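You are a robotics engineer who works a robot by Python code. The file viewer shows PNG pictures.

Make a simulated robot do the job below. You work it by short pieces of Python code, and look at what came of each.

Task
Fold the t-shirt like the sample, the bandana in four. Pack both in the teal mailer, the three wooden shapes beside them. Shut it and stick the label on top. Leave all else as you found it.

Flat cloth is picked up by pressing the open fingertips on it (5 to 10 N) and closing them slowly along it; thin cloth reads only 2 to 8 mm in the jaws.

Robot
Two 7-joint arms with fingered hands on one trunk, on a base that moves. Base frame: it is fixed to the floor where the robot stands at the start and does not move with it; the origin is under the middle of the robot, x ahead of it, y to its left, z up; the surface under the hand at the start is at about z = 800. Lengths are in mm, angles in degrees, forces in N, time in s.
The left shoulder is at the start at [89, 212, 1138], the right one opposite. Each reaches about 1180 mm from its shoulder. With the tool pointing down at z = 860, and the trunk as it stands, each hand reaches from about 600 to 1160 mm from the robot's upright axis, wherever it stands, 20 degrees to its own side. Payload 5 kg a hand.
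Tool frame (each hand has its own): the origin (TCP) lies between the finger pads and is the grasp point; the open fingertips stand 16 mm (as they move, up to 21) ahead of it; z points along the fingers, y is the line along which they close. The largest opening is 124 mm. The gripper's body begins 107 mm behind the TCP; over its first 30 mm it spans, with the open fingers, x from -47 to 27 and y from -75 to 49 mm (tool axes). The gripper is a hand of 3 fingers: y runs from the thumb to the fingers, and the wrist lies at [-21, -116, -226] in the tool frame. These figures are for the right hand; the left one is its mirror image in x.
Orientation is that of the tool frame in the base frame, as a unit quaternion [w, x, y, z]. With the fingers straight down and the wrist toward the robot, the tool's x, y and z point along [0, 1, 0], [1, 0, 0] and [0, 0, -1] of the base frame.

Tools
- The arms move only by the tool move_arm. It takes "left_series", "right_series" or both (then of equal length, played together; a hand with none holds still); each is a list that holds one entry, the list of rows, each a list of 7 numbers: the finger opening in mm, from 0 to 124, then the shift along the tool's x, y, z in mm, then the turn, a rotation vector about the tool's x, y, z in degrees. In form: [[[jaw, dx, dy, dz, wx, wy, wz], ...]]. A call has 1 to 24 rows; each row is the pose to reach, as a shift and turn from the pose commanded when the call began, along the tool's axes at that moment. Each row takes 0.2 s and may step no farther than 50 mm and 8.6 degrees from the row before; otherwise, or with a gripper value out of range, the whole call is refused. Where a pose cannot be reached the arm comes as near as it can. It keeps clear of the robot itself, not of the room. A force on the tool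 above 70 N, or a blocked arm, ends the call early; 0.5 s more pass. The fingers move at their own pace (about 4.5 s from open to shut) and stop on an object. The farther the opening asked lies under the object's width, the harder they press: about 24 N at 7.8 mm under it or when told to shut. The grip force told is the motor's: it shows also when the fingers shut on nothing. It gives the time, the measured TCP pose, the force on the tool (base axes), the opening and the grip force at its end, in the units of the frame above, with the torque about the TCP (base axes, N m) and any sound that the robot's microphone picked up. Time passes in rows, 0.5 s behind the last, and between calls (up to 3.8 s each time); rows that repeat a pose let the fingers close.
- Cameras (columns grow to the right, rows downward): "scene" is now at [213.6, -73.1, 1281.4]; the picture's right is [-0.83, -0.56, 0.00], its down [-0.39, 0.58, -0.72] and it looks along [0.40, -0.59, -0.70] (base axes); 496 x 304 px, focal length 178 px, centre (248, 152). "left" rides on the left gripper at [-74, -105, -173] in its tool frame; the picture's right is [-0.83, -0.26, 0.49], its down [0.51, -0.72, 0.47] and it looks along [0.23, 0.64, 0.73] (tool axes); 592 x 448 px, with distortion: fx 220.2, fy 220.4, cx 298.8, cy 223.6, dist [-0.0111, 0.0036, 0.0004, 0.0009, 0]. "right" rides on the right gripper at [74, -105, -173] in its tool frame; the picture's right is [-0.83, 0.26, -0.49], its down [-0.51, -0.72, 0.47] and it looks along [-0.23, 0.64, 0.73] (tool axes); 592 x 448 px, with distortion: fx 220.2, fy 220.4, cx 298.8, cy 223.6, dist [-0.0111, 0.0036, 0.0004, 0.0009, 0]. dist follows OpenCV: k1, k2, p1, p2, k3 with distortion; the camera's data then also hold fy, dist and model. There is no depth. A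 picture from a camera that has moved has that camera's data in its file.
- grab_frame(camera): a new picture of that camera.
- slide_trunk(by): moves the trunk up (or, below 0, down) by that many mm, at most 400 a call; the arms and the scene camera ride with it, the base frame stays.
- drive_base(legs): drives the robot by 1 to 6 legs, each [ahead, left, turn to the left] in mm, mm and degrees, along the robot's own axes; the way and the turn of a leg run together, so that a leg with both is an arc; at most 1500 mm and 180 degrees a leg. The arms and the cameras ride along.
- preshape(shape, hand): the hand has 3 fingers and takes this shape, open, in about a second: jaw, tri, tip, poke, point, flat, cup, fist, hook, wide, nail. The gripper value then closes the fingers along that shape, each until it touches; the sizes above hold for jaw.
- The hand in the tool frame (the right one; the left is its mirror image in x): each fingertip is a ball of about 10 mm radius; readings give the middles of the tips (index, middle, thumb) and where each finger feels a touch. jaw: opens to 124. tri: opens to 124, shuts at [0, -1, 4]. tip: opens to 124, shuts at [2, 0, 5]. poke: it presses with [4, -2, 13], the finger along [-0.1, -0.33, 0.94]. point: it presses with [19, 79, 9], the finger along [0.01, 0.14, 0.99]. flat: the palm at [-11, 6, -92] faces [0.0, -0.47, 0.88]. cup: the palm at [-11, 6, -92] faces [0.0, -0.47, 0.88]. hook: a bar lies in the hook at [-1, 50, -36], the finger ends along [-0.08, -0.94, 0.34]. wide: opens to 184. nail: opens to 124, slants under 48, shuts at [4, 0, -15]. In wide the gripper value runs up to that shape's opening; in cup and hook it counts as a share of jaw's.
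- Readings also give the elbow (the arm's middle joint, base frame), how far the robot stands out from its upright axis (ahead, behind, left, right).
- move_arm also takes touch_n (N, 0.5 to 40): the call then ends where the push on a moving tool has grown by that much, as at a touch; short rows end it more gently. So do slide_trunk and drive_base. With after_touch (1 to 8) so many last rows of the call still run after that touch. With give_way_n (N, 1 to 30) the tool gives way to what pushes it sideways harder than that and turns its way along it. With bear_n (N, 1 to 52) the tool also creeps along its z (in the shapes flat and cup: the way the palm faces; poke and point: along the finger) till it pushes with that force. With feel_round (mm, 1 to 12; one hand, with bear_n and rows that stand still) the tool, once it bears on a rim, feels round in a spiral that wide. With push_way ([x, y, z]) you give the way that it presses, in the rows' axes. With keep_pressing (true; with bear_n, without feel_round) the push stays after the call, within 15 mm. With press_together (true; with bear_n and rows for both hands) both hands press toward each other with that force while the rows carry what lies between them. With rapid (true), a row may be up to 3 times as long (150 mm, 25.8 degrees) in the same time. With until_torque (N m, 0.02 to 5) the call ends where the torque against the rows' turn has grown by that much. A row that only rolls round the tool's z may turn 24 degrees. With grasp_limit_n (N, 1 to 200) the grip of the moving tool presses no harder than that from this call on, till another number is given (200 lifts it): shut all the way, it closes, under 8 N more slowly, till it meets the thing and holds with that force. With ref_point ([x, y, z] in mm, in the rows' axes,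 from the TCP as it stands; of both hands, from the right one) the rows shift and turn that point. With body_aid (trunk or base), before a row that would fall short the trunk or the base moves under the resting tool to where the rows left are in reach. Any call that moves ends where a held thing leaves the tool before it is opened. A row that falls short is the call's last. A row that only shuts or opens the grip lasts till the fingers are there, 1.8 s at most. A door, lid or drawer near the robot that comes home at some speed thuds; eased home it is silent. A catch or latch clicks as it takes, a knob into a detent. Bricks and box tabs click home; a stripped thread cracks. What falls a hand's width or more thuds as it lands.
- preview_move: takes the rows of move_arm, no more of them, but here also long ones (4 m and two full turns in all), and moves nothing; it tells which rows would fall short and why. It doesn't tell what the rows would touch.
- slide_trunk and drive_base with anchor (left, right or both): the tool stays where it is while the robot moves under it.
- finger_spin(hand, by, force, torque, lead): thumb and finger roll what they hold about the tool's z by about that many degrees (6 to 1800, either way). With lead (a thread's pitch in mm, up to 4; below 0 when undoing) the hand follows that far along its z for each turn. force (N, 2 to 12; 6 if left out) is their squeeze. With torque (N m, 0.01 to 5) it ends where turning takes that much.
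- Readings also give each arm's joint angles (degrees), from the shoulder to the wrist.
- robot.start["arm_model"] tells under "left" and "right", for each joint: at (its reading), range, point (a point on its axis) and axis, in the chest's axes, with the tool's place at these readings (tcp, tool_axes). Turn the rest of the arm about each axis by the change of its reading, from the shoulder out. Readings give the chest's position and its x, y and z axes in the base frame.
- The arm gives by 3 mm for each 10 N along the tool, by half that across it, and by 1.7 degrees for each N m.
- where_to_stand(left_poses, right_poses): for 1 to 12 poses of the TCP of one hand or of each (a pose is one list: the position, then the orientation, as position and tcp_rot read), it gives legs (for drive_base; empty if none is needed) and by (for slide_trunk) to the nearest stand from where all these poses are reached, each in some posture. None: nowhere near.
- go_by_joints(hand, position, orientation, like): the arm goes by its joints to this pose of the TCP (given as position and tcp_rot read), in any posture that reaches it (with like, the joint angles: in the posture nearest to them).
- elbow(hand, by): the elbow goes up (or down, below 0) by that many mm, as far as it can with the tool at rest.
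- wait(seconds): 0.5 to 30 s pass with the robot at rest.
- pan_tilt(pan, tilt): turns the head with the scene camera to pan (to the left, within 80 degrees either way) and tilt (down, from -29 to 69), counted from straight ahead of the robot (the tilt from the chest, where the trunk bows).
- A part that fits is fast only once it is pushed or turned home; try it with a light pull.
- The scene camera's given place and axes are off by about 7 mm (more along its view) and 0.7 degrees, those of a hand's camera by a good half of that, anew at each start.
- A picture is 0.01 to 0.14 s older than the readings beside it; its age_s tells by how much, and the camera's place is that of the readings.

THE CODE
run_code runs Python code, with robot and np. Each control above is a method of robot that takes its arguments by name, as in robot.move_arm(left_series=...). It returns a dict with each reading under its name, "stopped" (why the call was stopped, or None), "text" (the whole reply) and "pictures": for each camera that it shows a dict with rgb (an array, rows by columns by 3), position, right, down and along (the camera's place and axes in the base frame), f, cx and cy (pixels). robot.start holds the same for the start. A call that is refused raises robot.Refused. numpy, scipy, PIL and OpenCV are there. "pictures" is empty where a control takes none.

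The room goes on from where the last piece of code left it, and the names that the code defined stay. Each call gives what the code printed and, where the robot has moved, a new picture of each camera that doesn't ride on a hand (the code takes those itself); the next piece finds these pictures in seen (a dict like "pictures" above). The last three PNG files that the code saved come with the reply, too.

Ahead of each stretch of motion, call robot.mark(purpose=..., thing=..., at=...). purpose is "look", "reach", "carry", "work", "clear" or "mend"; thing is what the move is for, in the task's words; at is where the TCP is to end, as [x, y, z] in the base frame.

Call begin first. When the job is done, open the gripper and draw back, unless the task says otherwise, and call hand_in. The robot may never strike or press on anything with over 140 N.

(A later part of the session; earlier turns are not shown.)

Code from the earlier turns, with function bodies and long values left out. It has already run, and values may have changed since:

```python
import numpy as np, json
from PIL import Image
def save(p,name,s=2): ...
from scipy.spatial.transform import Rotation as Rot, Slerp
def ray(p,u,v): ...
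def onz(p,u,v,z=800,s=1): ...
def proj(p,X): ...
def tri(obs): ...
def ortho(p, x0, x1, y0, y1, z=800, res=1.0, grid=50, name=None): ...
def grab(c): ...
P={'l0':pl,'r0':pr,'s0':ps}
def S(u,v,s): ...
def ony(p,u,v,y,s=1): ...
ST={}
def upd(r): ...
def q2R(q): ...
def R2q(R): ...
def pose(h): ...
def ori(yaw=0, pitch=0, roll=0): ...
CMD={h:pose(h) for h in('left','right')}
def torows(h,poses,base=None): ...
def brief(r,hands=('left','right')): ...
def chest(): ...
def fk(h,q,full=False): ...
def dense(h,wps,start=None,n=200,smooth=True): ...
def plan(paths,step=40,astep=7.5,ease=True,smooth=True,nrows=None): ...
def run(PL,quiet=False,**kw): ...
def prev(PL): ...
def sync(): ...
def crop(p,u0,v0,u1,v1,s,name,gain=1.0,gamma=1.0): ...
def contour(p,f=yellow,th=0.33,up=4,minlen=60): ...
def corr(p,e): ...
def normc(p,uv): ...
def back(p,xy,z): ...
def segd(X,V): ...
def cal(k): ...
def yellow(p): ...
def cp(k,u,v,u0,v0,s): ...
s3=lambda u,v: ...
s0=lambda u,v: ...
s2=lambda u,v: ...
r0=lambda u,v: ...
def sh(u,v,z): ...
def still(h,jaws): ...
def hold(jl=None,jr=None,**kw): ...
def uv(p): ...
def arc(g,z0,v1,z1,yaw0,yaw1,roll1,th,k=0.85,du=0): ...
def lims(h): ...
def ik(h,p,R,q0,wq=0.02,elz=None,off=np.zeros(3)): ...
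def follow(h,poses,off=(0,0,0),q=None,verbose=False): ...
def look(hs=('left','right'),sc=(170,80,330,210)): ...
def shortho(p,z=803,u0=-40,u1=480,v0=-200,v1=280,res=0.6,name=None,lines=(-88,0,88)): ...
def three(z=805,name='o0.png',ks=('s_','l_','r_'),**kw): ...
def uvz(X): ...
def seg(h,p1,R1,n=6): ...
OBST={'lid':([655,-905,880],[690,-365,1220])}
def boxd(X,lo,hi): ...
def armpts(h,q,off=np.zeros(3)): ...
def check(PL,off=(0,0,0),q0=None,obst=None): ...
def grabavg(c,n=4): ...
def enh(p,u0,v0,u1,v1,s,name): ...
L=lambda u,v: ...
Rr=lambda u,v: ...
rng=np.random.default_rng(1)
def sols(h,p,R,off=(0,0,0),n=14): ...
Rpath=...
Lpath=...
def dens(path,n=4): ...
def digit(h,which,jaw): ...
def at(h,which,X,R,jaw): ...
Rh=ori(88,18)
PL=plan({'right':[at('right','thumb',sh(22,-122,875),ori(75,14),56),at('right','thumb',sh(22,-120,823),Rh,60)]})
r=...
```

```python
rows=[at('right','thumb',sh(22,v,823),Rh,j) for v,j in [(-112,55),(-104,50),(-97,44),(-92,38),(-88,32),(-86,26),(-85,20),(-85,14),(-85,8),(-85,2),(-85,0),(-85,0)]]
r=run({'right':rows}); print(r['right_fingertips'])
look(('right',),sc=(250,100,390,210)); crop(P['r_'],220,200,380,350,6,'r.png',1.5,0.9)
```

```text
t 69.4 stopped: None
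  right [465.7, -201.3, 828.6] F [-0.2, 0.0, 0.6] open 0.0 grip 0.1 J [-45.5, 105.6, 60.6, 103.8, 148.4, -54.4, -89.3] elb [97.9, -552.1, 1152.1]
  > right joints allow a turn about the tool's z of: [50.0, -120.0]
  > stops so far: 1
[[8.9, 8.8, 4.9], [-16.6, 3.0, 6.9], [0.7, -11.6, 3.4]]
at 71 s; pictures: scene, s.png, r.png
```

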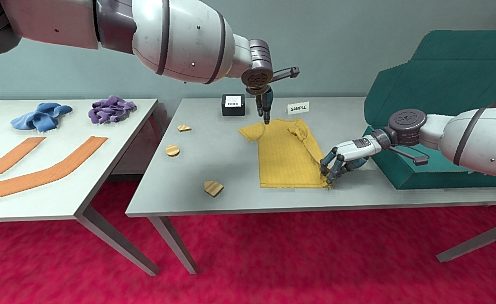

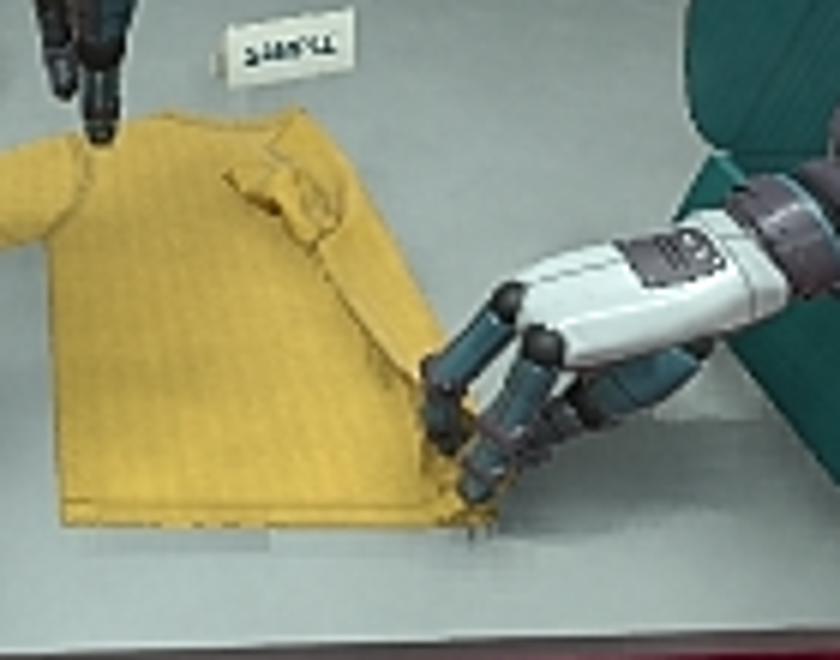

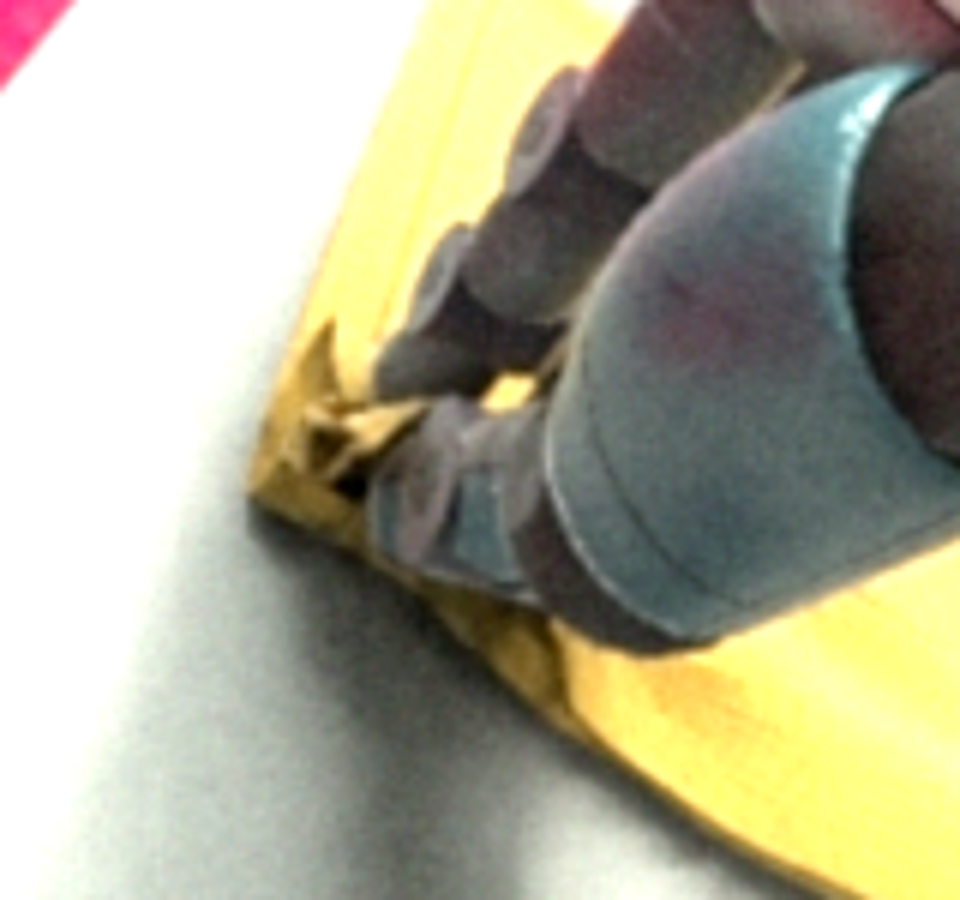

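```python
PL=plan({'right':[(sh(20,-72,846),ori(88,6),0),(sh(18,-48,848),ori(88,-20),0),(sh(16,-22,828),ori(88,-45),0)]},step=15,astep=7)
r=prev(PL)
if check(PL) and 'every row is in reach' in r['text']:
    r=run(PL); print(r['right_fingertips'])
    look(('right',),sc=(250,100,390,210)); three(z=806,res=0.7,v0=-170,v1=270,ks=('s_','r_'))
```

```text
11 rows: every row is in reach
right fingertips at the last pose, as now bent (base frame): [[444.0, -148.0, 823.0], [478.0, -149.0, 823.0], [461.0, -154.0, 830.0]]
right ik err 0.0 margin 8.1 table (51, 13, 10) {'lid': (112, 8, 0)} q [-28.4 138.9  44.9 115.7  96.  -66.  -22.8] elbow [ 284.1 -395.1 1293.9]
t 73.4 stopped: None
  right [461.7, -147.4, 828.3] F [1.1, -0.2, 0.3] open 0.0 grip 23.6 J [-29.5, 138.1, 46.6, 115.7, 95.4, -67.4, -22.6] elb [282.8, -400.1, 1286.1]
  > right joints allow a turn about the tool's z of: [110.0, -60.0]
  > stops so far: 1
[[5.0, 9.7, 6.0], [-17.6, 4.4, 6.4], [-2.3, -3.8, 3.3]]
at 74 s; pictures: scene, r.png, s.png, o0.png
```

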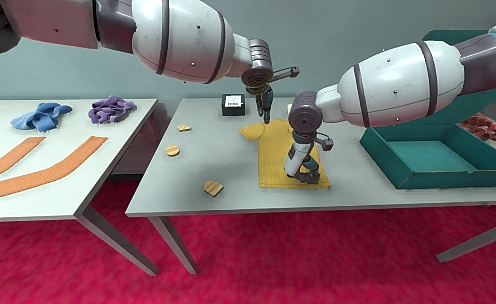

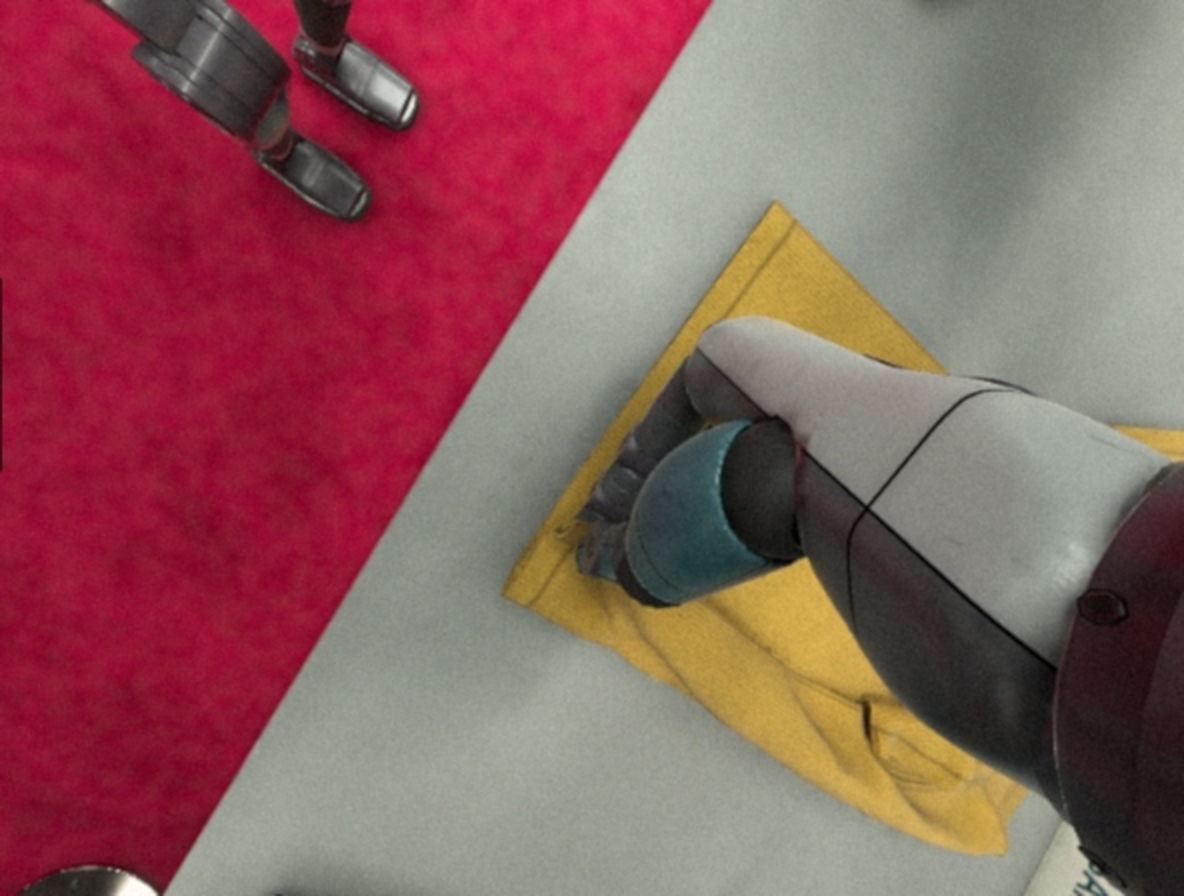

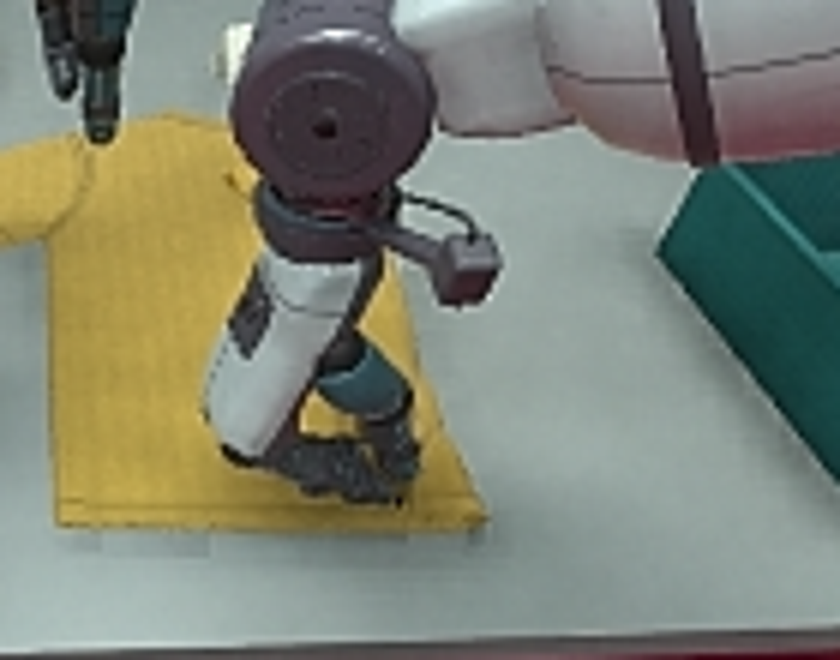

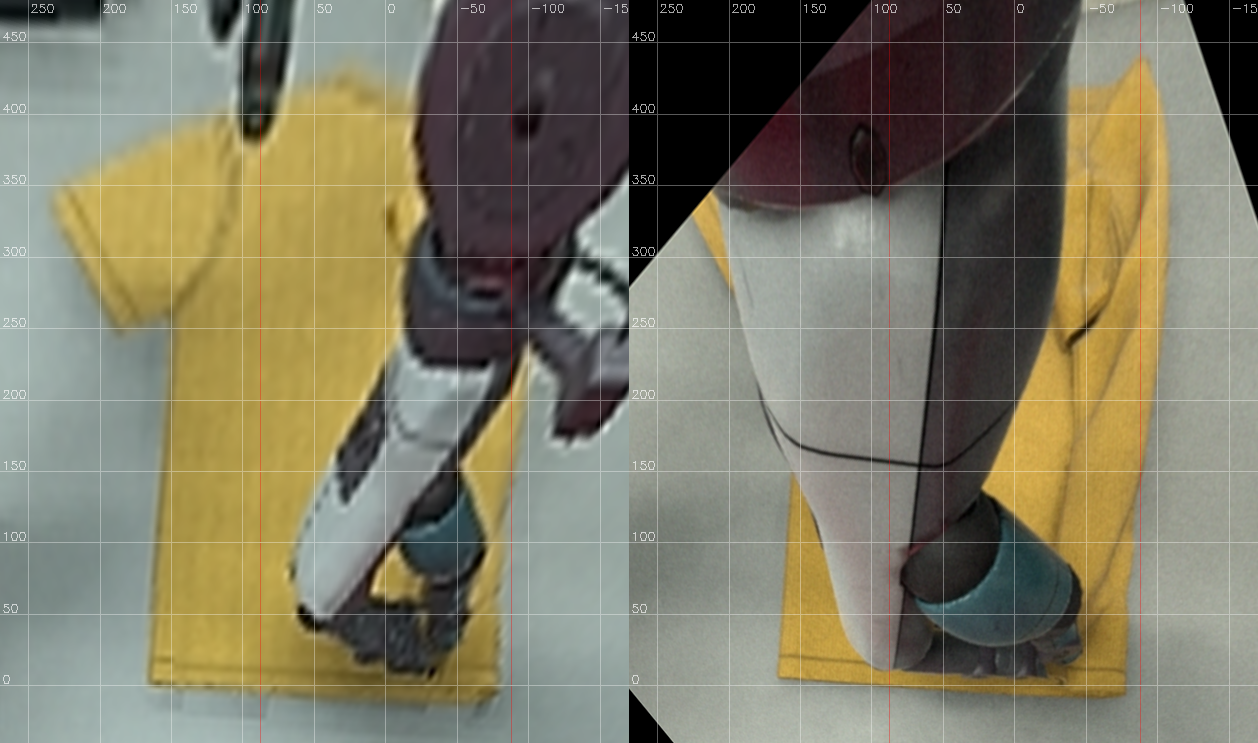

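```python
R45=ori(88,-45)
f0=sh(19,-34,827)+R45.apply(digit('right','fingers',0))
rows=[(sh(18,-29,828),R45,0),(sh(19,-34,827),R45,0)]+[at('right','fingers',f0,R45,j) for j in(5,10,14,14)]+[at('right','fingers',f0+[0,d,dz],R45,14) for d,dz in((8,2),(20,5),(35,12))]
r=run({'right':rows},quiet=True)
robot.mark(purpose='clear',thing='t-shirt hem corner',at=[440,-190,950])
PL=plan({'right':[(sh(10,20,890),ori(80,-30),20),([440,-190,960],ori(50,0),30)]})
if check(PL): r=run(PL)
look(('right',),sc=(230,100,370,210)); three(z=806,res=0.7,v0=-170,v1=270,ks=('s_','r_'))
```

```text
right ik err 0.0 margin 10.7 table (84, 13, 0) {'lid': (210, 6, 2)} q [-22.7  98.6  60.  125.7 101.2 -53.4  -8.8] elbow [  34.4 -567.3 1181.5]
t 78.0 stopped: None
  right [439.7, -189.9, 960.0] F [0.3, 0.1, -0.1] open 27.4 grip 0.1 J [-20.6, 98.9, 57.9, 125.6, 101.7, -53.2, -8.8] elb [34.9, -566.9, 1183.9]
  > right joints allow a turn about the tool's z of: [160.0, -180.0]
  > stops so far: 1
at 78 s; pictures: scene, r.png, s.png, o0.png
```

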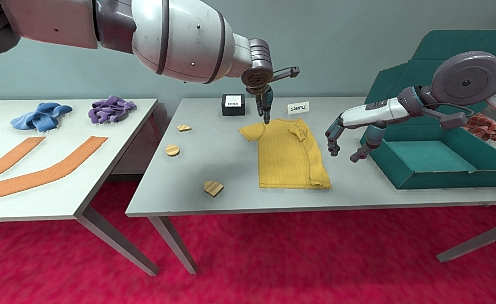

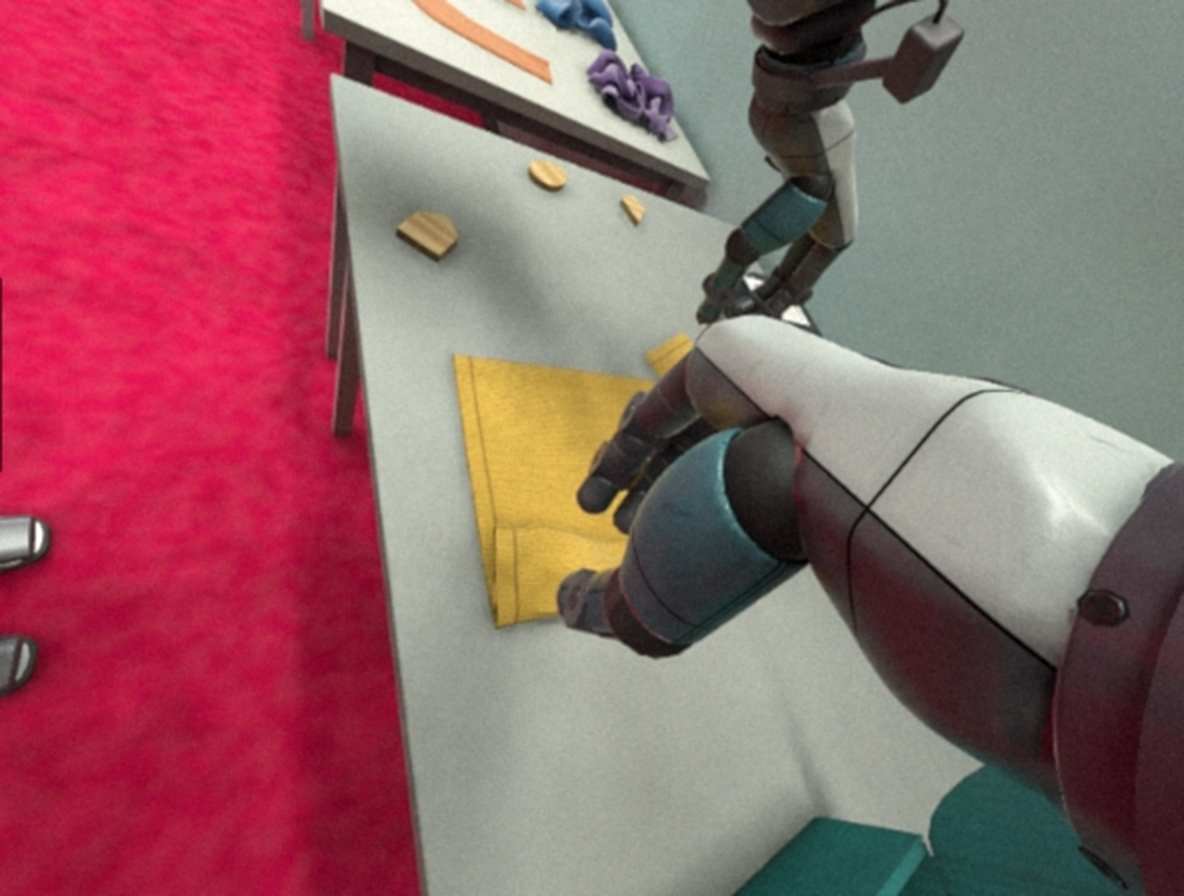

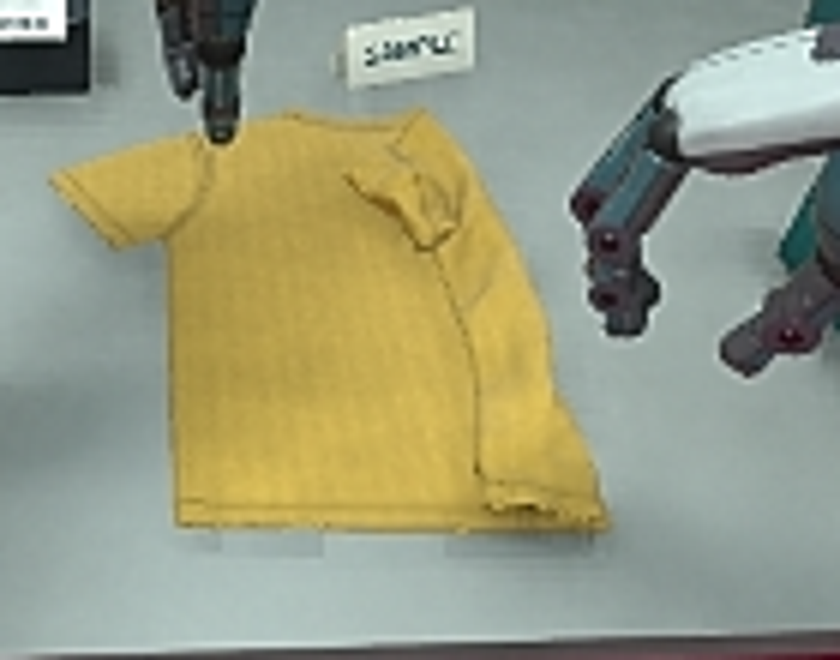

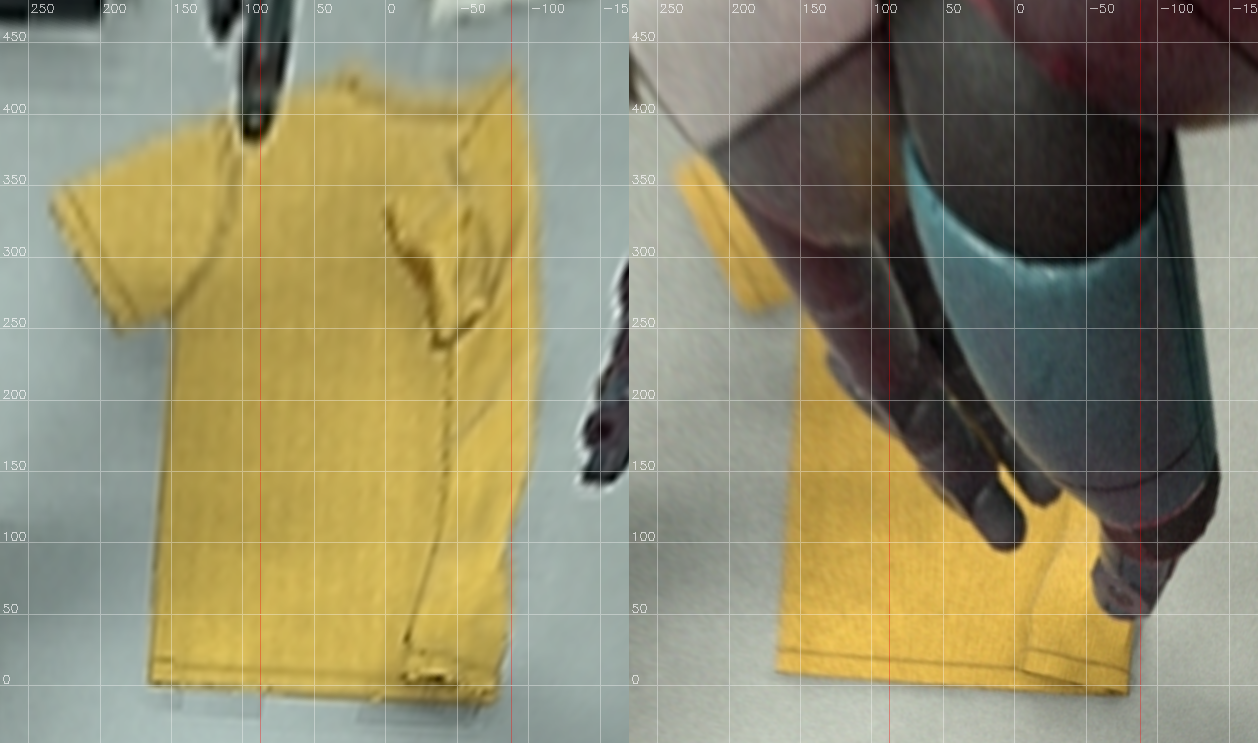

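```python
Rs=ori(-84,6)
thumbS=sh(372,4,824)
PL=plan({'left':[(sh(340,0,890),ori(-65,4),46),at('left','thumb',thumbS,Rs,50)]})
r=prev(PL)
if check(PL) and 'every row is in reach' in r['text']:
    robot.mark(purpose='mend',thing='t-shirt shoulder',at=list(PL['left'][-1][0]))
    r=run(PL)
    r=hold([50]*7,bear_n=5,push_way=list(Rs.inv().apply([0,0,-1.]))); print(r['left_torque'],r['left_fingertips'])
    look(('left',),sc=(230,90,370,200))
```

```text
13 rows: left hand would fall short: row 12, 13 (row 12: the arm is stretched; short by 22.0 mm and 5.0 degrees; the last pose is in reach with the trunk moved by -200.0 mm; with body_aid the robot looks for a place from which the rows are in reach)
left fingertips at the last pose, as now bent (base frame): [[817.0, -196.0, 828.0], [839.0, -193.0, 828.0], [819.0, -138.0, 823.0]]
left ik err 21.6 margin 5.7 table (99, 13, 12) {'lid': (198, 13, 12)} q [116.7 -17.3 -84.5   8.9 121.1 -60.9 -69.2] elbow [ 383.5  147.7 1088.2]
at 78 s; pictures: scene
```

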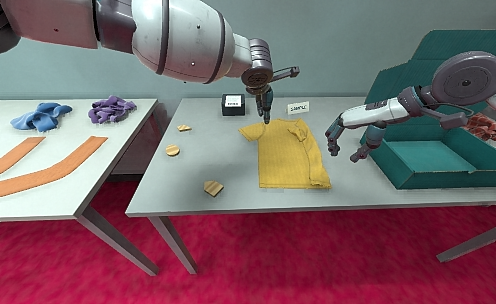

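```python
import io,contextlib
def summ(h,path,off,q0=None):
    q=np.array(ST[h+'_joint angles'] if q0 is None else q0); off=np.array(off,float); lo,hi=lims(h); w=0;m=1e3;ct=1e4;co=1e4
    for p,R,*_ in path:
        q,e1,e2=ik(h,np.array(p,float),R,q,off=off); w=max(w,e1,5*e2); m=min(m,np.min(np.minimum(q-lo,hi-q)))
        X,rad=armpts(h,q,off); ct=min(ct,(boxd(X,[340,-1240,0],[1140,460,800])-rad).min())
        for a,b in OBST.values(): co=min(co,(boxd(X,a,b)-rad).min())
    return [round(float(a)) for a in(w,m,ct,co)],q
OBST['box']=([398,-800,800],[668,-422,891])
cur=lambda h,off:(pose(h)[0]+off,pose(h)[1])
Lm=[(sh(372,-35,820),Rs),(sh(375,-55,820),Rs),(sh(310,-65,830),ori(-90,0)),(sh(300,-20,825),ori(-100,0))]
Lf=[(sh(300,185,870),ori(-62,0)),(sh(300,185,815),ori(-62,0)),(sh(305,75,925),ori(-90,-20)),(sh(300,-55,835),ori(-110,-45))]
Rf=[(sh(25,140,870),ori(86,0)),(sh(25,140,815),ori(86,0)),(sh(25,85,865),ori(86,15)),(sh(25,25,825),ori(86,35))]
for off in [(0,-120,0),(60,-120,0),(100,-120,0),(100,-60,0),(100,0,0),(150,0,0),(150,-80,0)]:
    a,q=summ('left',dens([cur('left',off)]+Lm,3),off); b,q=summ('left',dens([Lm[-1]]+Lf,3),off,q); c,qr=summ('right',dens([cur('right',off)]+Rf,3),off)
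    print(off,a,b,c,q,qr)
```

```text
(0, -120, 0) [3, 7, 87, 132] [5, 0, 59, 47] [0, 0, 76, 25] [119.3 -23.  -91.2  15.7  80.9 -88.2 -71. ] [-66.  117.6  77.1 110.9 162.4 -33.3 -95.9]
(60, -120, 0) [0, 24, 87, 132] [0, 11, 58, 45] [0, 0, 76, 25] [ 125.7  -12.1 -106.1   44.7   96.8  -84.6  -53.8] [-66.  112.8  75.1 119.4 160.6 -29.2 -96. ]
(100, -120, 0) [0, 24, 87, 132] [0, 15, 58, 45] [0, 0, 76, 26] [ 127.7   -8.4 -107.    56.4   97.6  -83.3  -46.3] [-66.  109.6  73.4 124.8 159.2 -26.7 -96.2]
(100, -60, 0) [0, 24, 87, 132] [0, 6, 58, 45] [0, 0, 76, 29] [ 125.9  -17.2 -106.5   44.    97.9  -84.9  -49.6] [-66.  103.8  73.8 122.4 160.7 -34.6 -99.3]
(100, 0, 0) [0, 19, 87, 132] [11, 0, 60, 55] [0, 2, 76, 35] [118.7 -23.  -90.1  35.3  79.5 -90.4 -51.7] [ -63.8   99.1   71.9  119.   162.4  -42.5 -102.4]
(150, 0, 0) [0, 24, 87, 132] [0, 1, 58, 45] [0, 3, 76, 37] [ 126.1  -22.3 -106.6   43.9   98.8  -85.3  -44.6] [ -57.    94.3   62.8  125.   161.2  -40.9 -103.7]
(150, -80, 0) [0, 24, 87, 132] [0, 12, 58, 45] [0, 0, 76, 28] [ 129.1  -10.6 -107.7   61.3   98.8  -82.5  -39.7] [-66.  101.3  71.3 129.6 158.3 -29.6 -98.9]
at 78 s; pictures: none, as the robot has not moved
```

```python
robot.mark(purpose='mend',thing='t-shirt shoulder',at=list(at('left','thumb',thumbS,Rs,50)[0]))
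r=upd(robot.drive_base(legs=[[80,-100,0]])); sync(); print(r['robot x, y, heading'])
PL=plan({'left':[(sh(355,-20,890),ori(-65,4),46),at('left','thumb',thumbS,Rs,50)]})
r=prev(PL)
if check(PL) and 'every row is in reach' in r['text']:
    r=run(PL)
    r=hold([50]*7,bear_n=5,push_way=list(Rs.inv().apply([0,0,-1.]))); print(r['left_torque'],r['left_fingertips'])
    look(('left',),sc=(200,90,340,200))
```

```text
[-69.5, 12.0, 0.1]
13 rows: every row is in reach
left fingertips at the last pose, as now bent (base frame): [[816.0, -195.0, 829.0], [839.0, -193.0, 829.0], [818.0, -138.0, 824.0]]
left ik err 0.0 margin 23.8 table (97, 13, 12) {'lid': (193, 11, 0), 'box': (265, 13, 12)} q [116.6   9.4 -89.6  54.8 116.4 -53.7 -49.9] elbow [ 496.   263.8 1080.5]
t 83.0 stopped: None
  left [821.1, -166.2, 830.3] F [0.3, 0.2, 0.1] open 48.2 grip 0.0 J [116.8, 9.4, -90.2, 54.8, 117.3, -53.3, -50.1] elb [495.0, 265.0, 1083.0]
  > left joints allow a turn about the tool's z of: [30.0, -170.0]
  > stops so far: 1
t 84.9 stopped: None
  left [821.0, -165.3, 817.1] F [0.2, 0.2, 2.6] open 48.4 grip 0.0 J [115.8, 9.2, -90.1, 54.3, 116.6, -52.9, -50.5] elb [494.0, 263.0, 1075.0]
  > left joints allow a turn about the tool's z of: [30.0, -170.0]
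  > stops so far: 1
[0.11, 0.07, -0.02] [[-7.9, 33.8, 4.5], [16.4, 34.0, 4.0], [-0.4, -36.4, 4.5]]
at 85 s; pictures: scene, l.png, s.png
```

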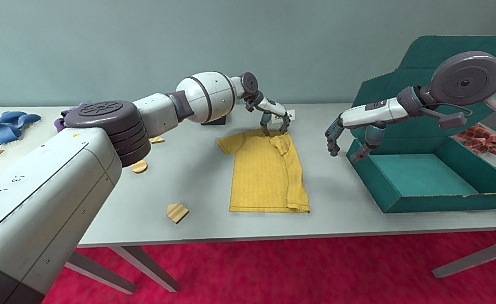

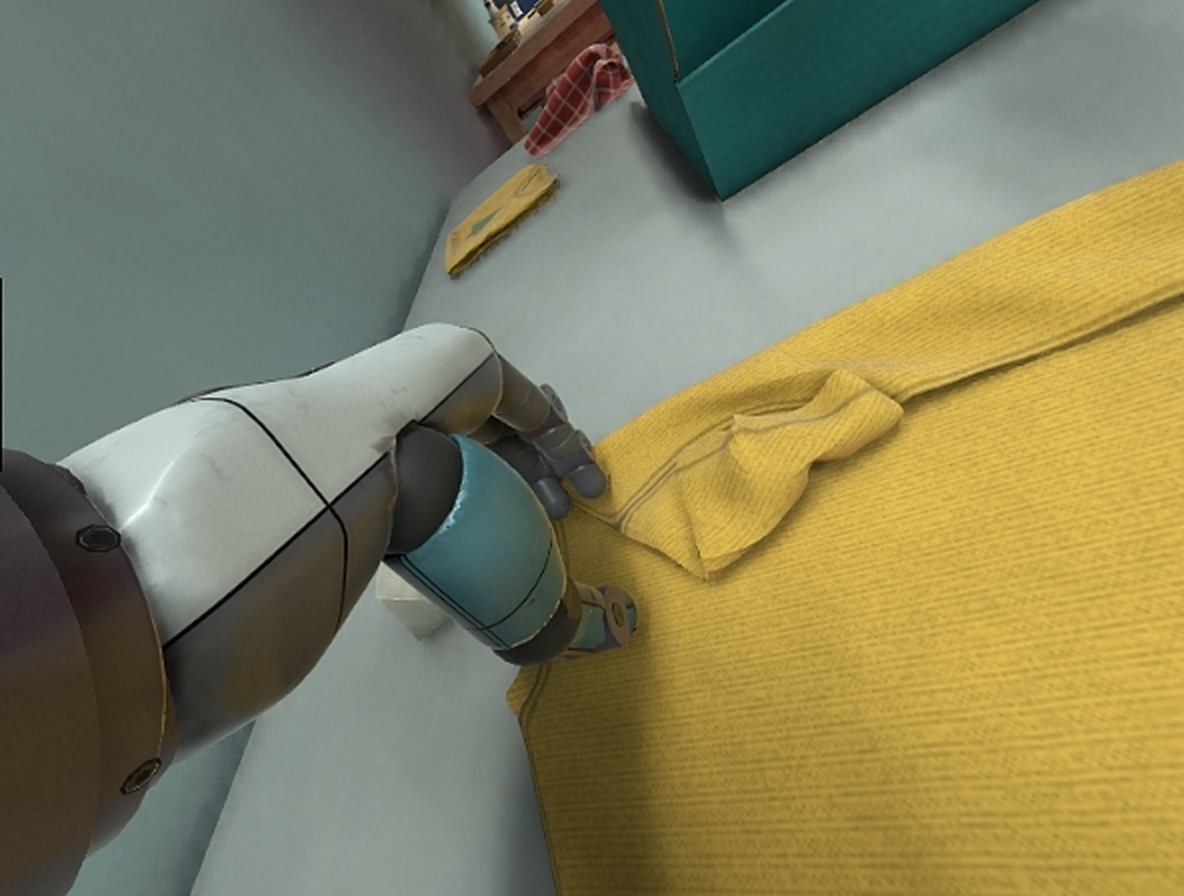

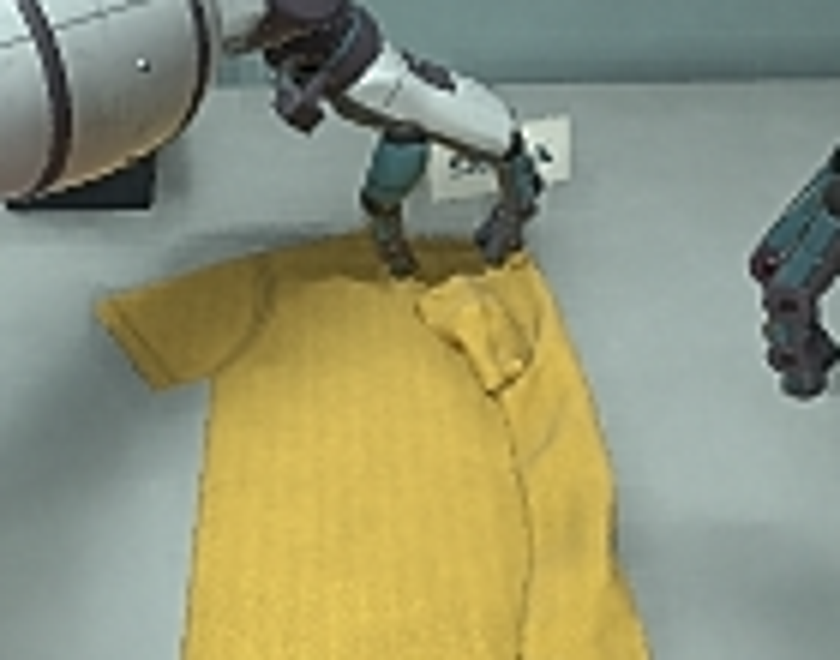

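```python
p,R=pose('left'); th0=p+R.apply([-0.4,-36.4,4.5]); th0[2]-=0.5
def atv(v,X,R,j): return (np.array(X,float)-R.apply(v),R,j)
rows=[atv([0,-36.4,4.5],th0,ori(-84,pt),50) for pt in(4,2,2,2)]
r=run({'left':rows},bear_n=5,push_way=list(R.inv().apply([0,0,-1.]))); print(r['left_torque'],r['left_fingertips'])
```

```text
t 86.0 stopped: None
  left [820.8, -166.7, 814.2] F [0.1, -0.7, 2.9] open 49.3 grip 0.0 J [117.1, 7.3, -92.0, 52.6, 114.9, -54.9, -48.7] elb [497.0, 247.9, 1084.0]
  > left joints allow a turn about the tool's z of: [30.0, -160.0]
  > stops so far: 1
[0.02, 0.06, -0.02] [[-7.9, 33.8, 4.5], [16.4, 34.0, 4.0], [-0.1, -35.9, 1.8]]
at 86 s; pictures: scene
```

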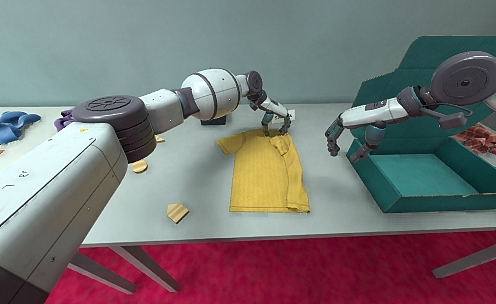

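```python
p,R=pose('left'); R=CMD['left'][1]; ty=R.apply([0,1,0]); ty[2]=0; ty/=np.linalg.norm(ty)
rows=[(p+ty*(j-50)/2,R,j) for j in(54,58,62,66,70,74,78,82,86,90,90)]
robot.mark(purpose='mend',thing='t-shirt shoulder',at=list(rows[-1][0]))
r=run({'left':rows},bear_n=4,push_way=list(R.inv().apply([0,0,-1.]))); print(r['left_torque'],r['left_fingertips'])
look(('left',),sc=(200,90,340,220)); three(z=806,res=0.7,v0=-170,v1=270,ks=('s_','l_'))
```

```text
t 88.7 stopped: None
  left [822.7, -187.0, 813.1] F [-0.1, -0.7, 4.6] open 94.6 grip 5.1 J [116.8, 4.6, -91.5, 49.6, 114.3, -55.4, -48.7] elb [496.8, 224.0, 1081.7]
  > left joints allow a turn about the tool's z of: [20.0, -160.0]
  > stops so far: 1
[0.24, 0.1, -0.01] [[-8.8, 56.1, 4.6], [16.1, 55.4, 5.2], [0.5, -59.5, 4.2]]
at 90 s; pictures: scene, l.png, s.png, o0.png
```

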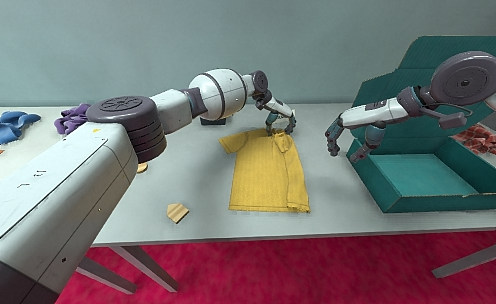

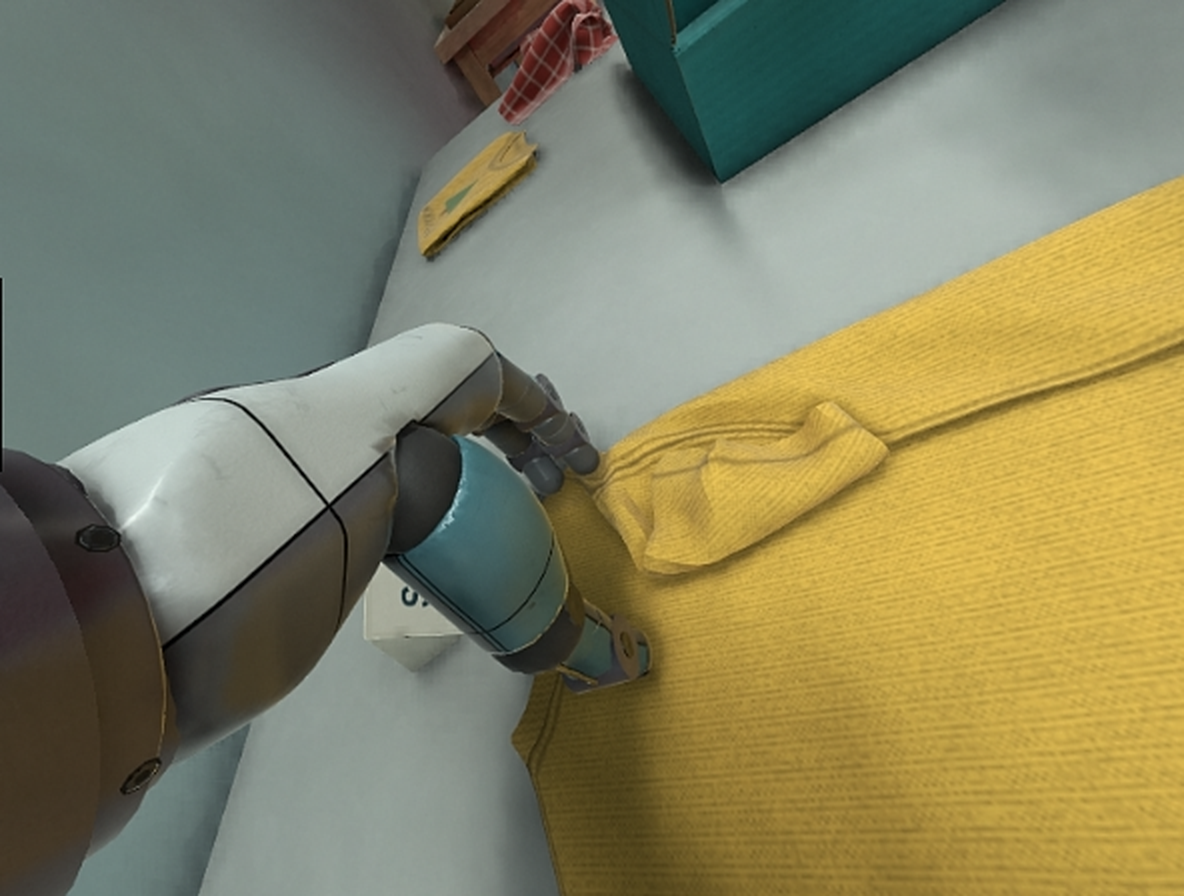

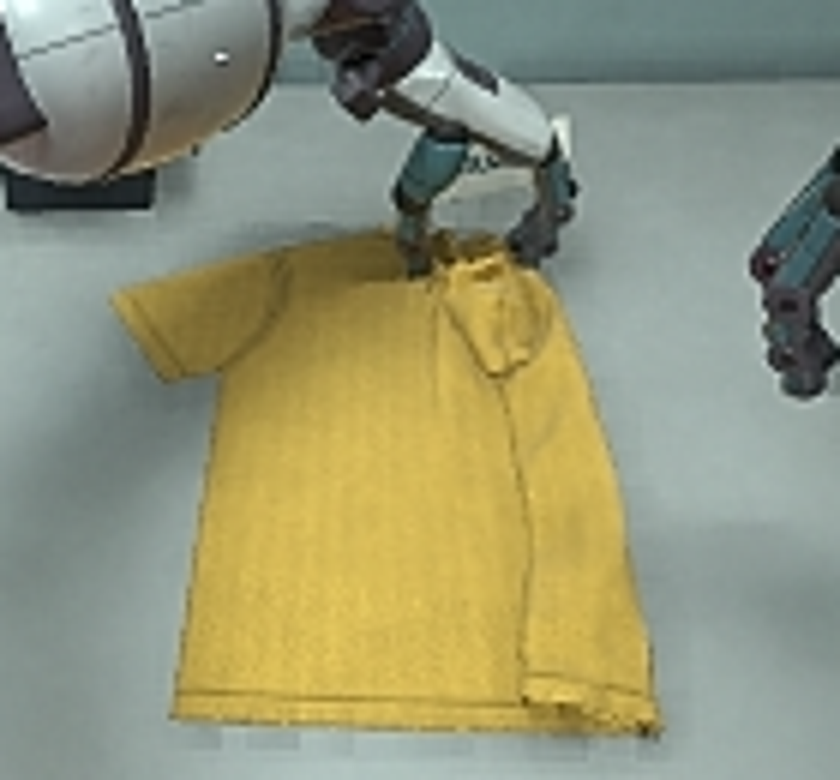

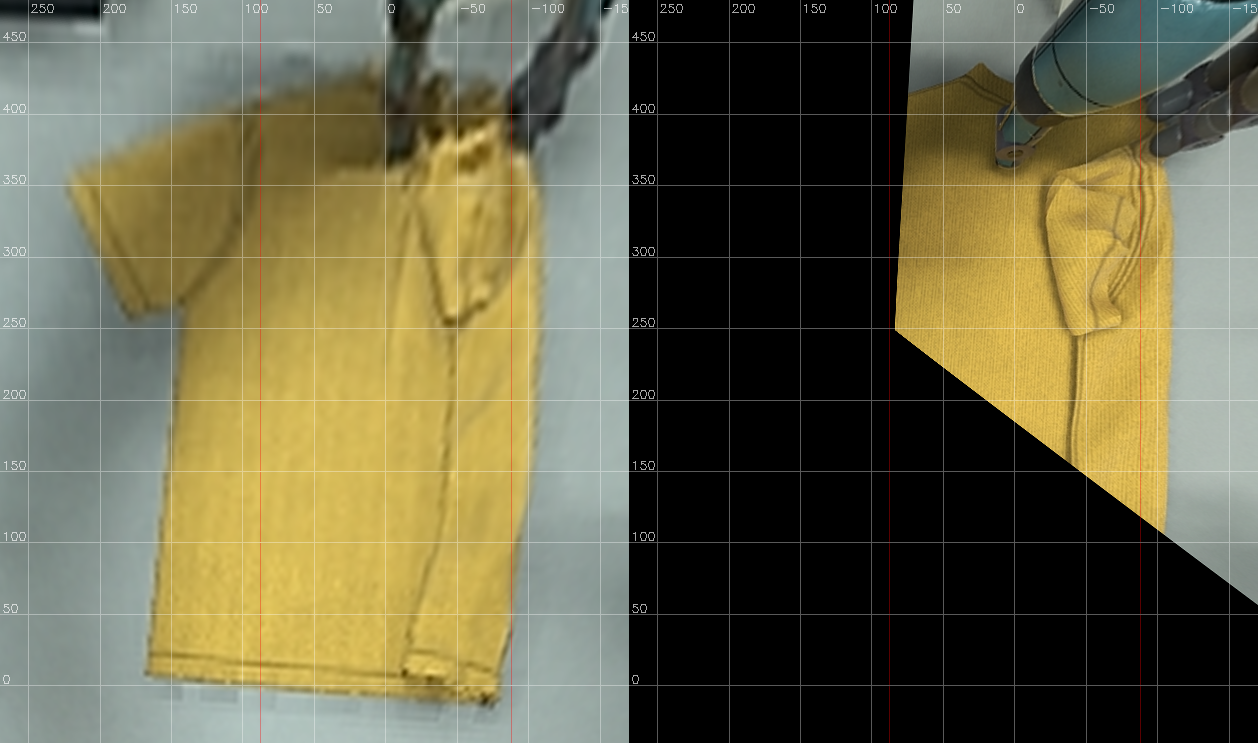

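```python
Rs=ori(-84,0)
p,R=pose('left')
tgt=at('left','fingers',sh(312,-99,822),Rs,13)
robot.mark(purpose='mend',thing='t-shirt sleeve',at=list(tgt[0]))
PL=plan({'left':[(p+[0,0,22],R,92),(p+[-25,-12,48],Rs,55),(tgt[0]+[0,0,32],Rs,18),tgt]},step=14,nrows=16)
r=prev(PL)
if check(PL) and 'every row is in reach' in r['text']:
    r=run(PL); print(r['left_fingertips'])
    look(('left',),sc=(200,90,340,220)); three(z=810,res=0.7,v0=-170,v1=270,ks=('s_','l_'))
```

```text
16 rows: every row is in reach
left fingertips at the last pose, as now bent (base frame): [[745.0, -258.0, 821.0], [770.0, -256.0, 822.0], [745.0, -175.0, 822.0]]
left ik err 0.0 margin 27.7 table (84, 13, 0) {'lid': (115, 13, 12), 'box': (178, 13, 14)} q [120.2   8.  -96.   65.9 109.6 -50.4 -34.1] elbow [ 497.6  253.6 1108. ]
t 93.7 stopped: None
  left [749.1, -216.7, 825.3] F [0.2, -0.2, 0.1] open 16.2 grip 7.4 J [119.7, 8.4, -95.2, 66.2, 108.9, -50.6, -33.7] elb [497.9, 255.9, 1102.9]
  > left joints allow a turn about the tool's z of: [50.0, -170.0]
  > stops so far: 1
[[-7.7, 15.0, 4.2], [15.1, 17.0, 4.2], [-1.0, -12.5, 1.9]]
at 94 s; pictures: scene, l.png, s.png, o0.png
```

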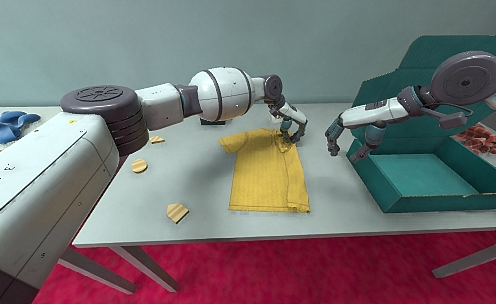

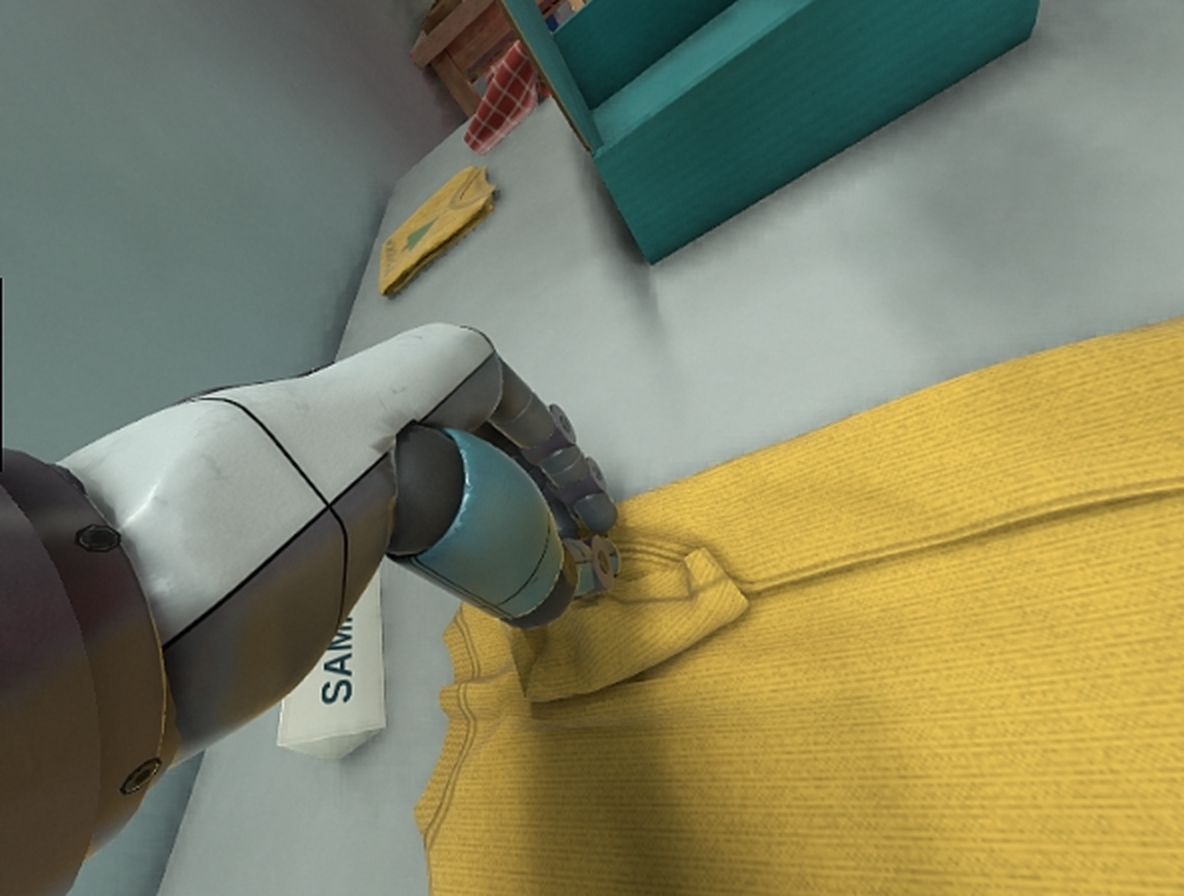

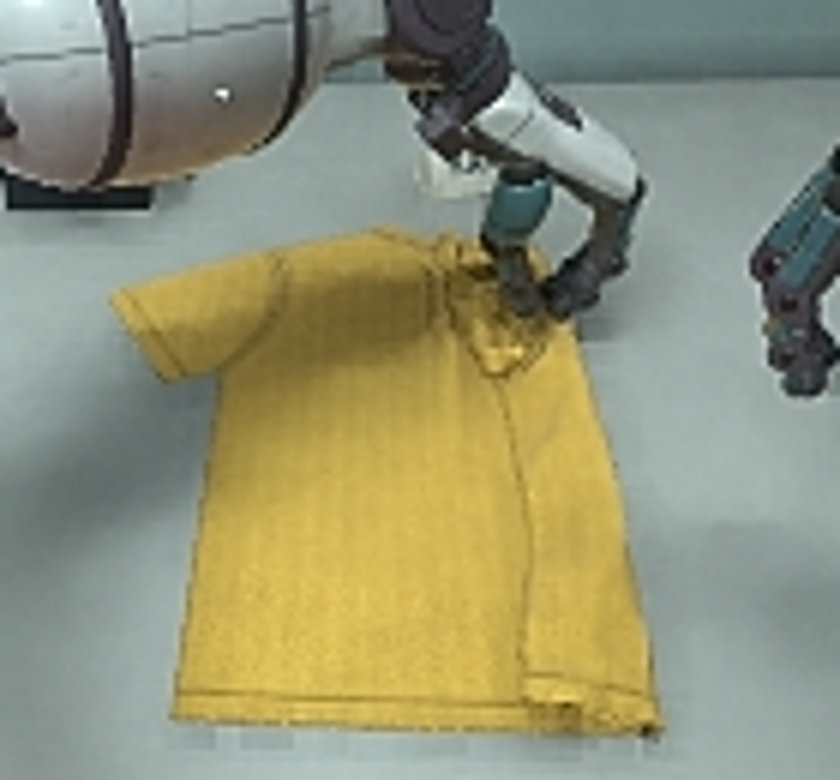

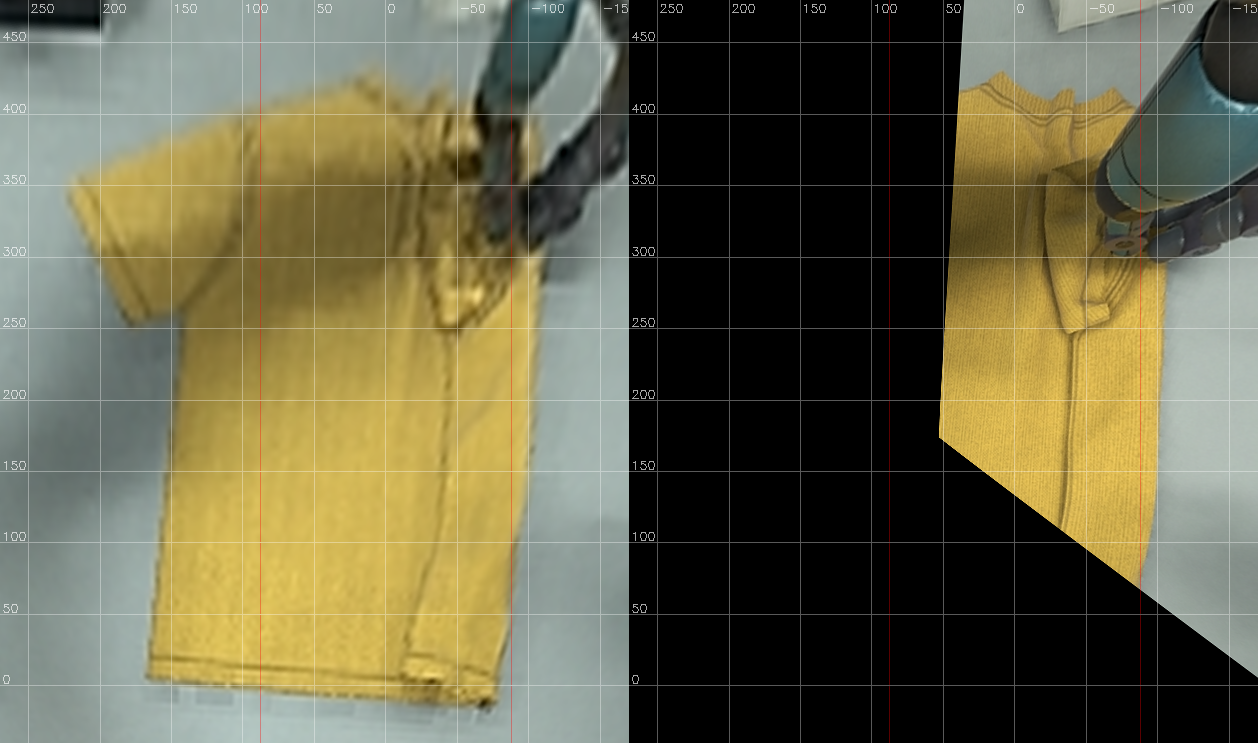

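```python
r=hold([13]*7,bear_n=3.5); print(r['left_torque'],r['left_fingertips'])
p,R=pose('left'); R=CMD['left'][1]; ty=R.apply([0,1,0]); ty[2]=0; ty/=np.linalg.norm(ty)
js=list(np.linspace(18,118,21))
rows=[(p-ty*(j-13)/2,R,j) for j in js]
pe=rows[-1][0]; rows+=[(pe-ty*3+[0,0,6],R,123),(pe-ty*8+[0,0,25],R,124),(pe-ty*15+[0,0,55],R,124)]
robot.mark(purpose='mend',thing='t-shirt sleeve',at=list(pe))
r=run({'left':rows})
look(('left',),sc=(200,90,340,220)); three(z=808,res=0.7,v0=-170,v1=270,ks=('s_','l_'))
```

```text
t 94.8 stopped: stopped in row 1 (left hand): the held thing left the tool; the commanded pose is now the measured one
  left [749.3, -216.6, 825.5] F [0.1, -0.2, 0.1] open 13.2 grip 0.0 J [119.7, 8.4, -95.2, 66.3, 108.9, -50.6, -33.7] elb [497.9, 255.9, 1102.9]
  > left joints allow a turn about the tool's z of: [50.0, -170.0]
  > stops so far: 1
  > stopped in row 1 (left hand): the held thing left the tool; the commanded pose is now the measured one
[0.05, 0.04, -0.01] [[-7.8, 16.6, 4.5], [16.2, 15.7, 4.1], [-0.4, -17.3, 3.8]]
t 100.0 stopped: None
  left [741.7, -149.1, 880.6] F [0.0, 0.0, 0.6] open 113.7 grip 0.0 J [123.4, 16.8, -93.9, 74.9, 110.1, -53.2, -32.5] elb [489.0, 325.9, 1134.1]
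  > left joints allow a turn about the tool's z of: [90.0, -210.0]
  > stops so far: 1
at 100 s; pictures: scene, l.png, s.png, o0.png
```

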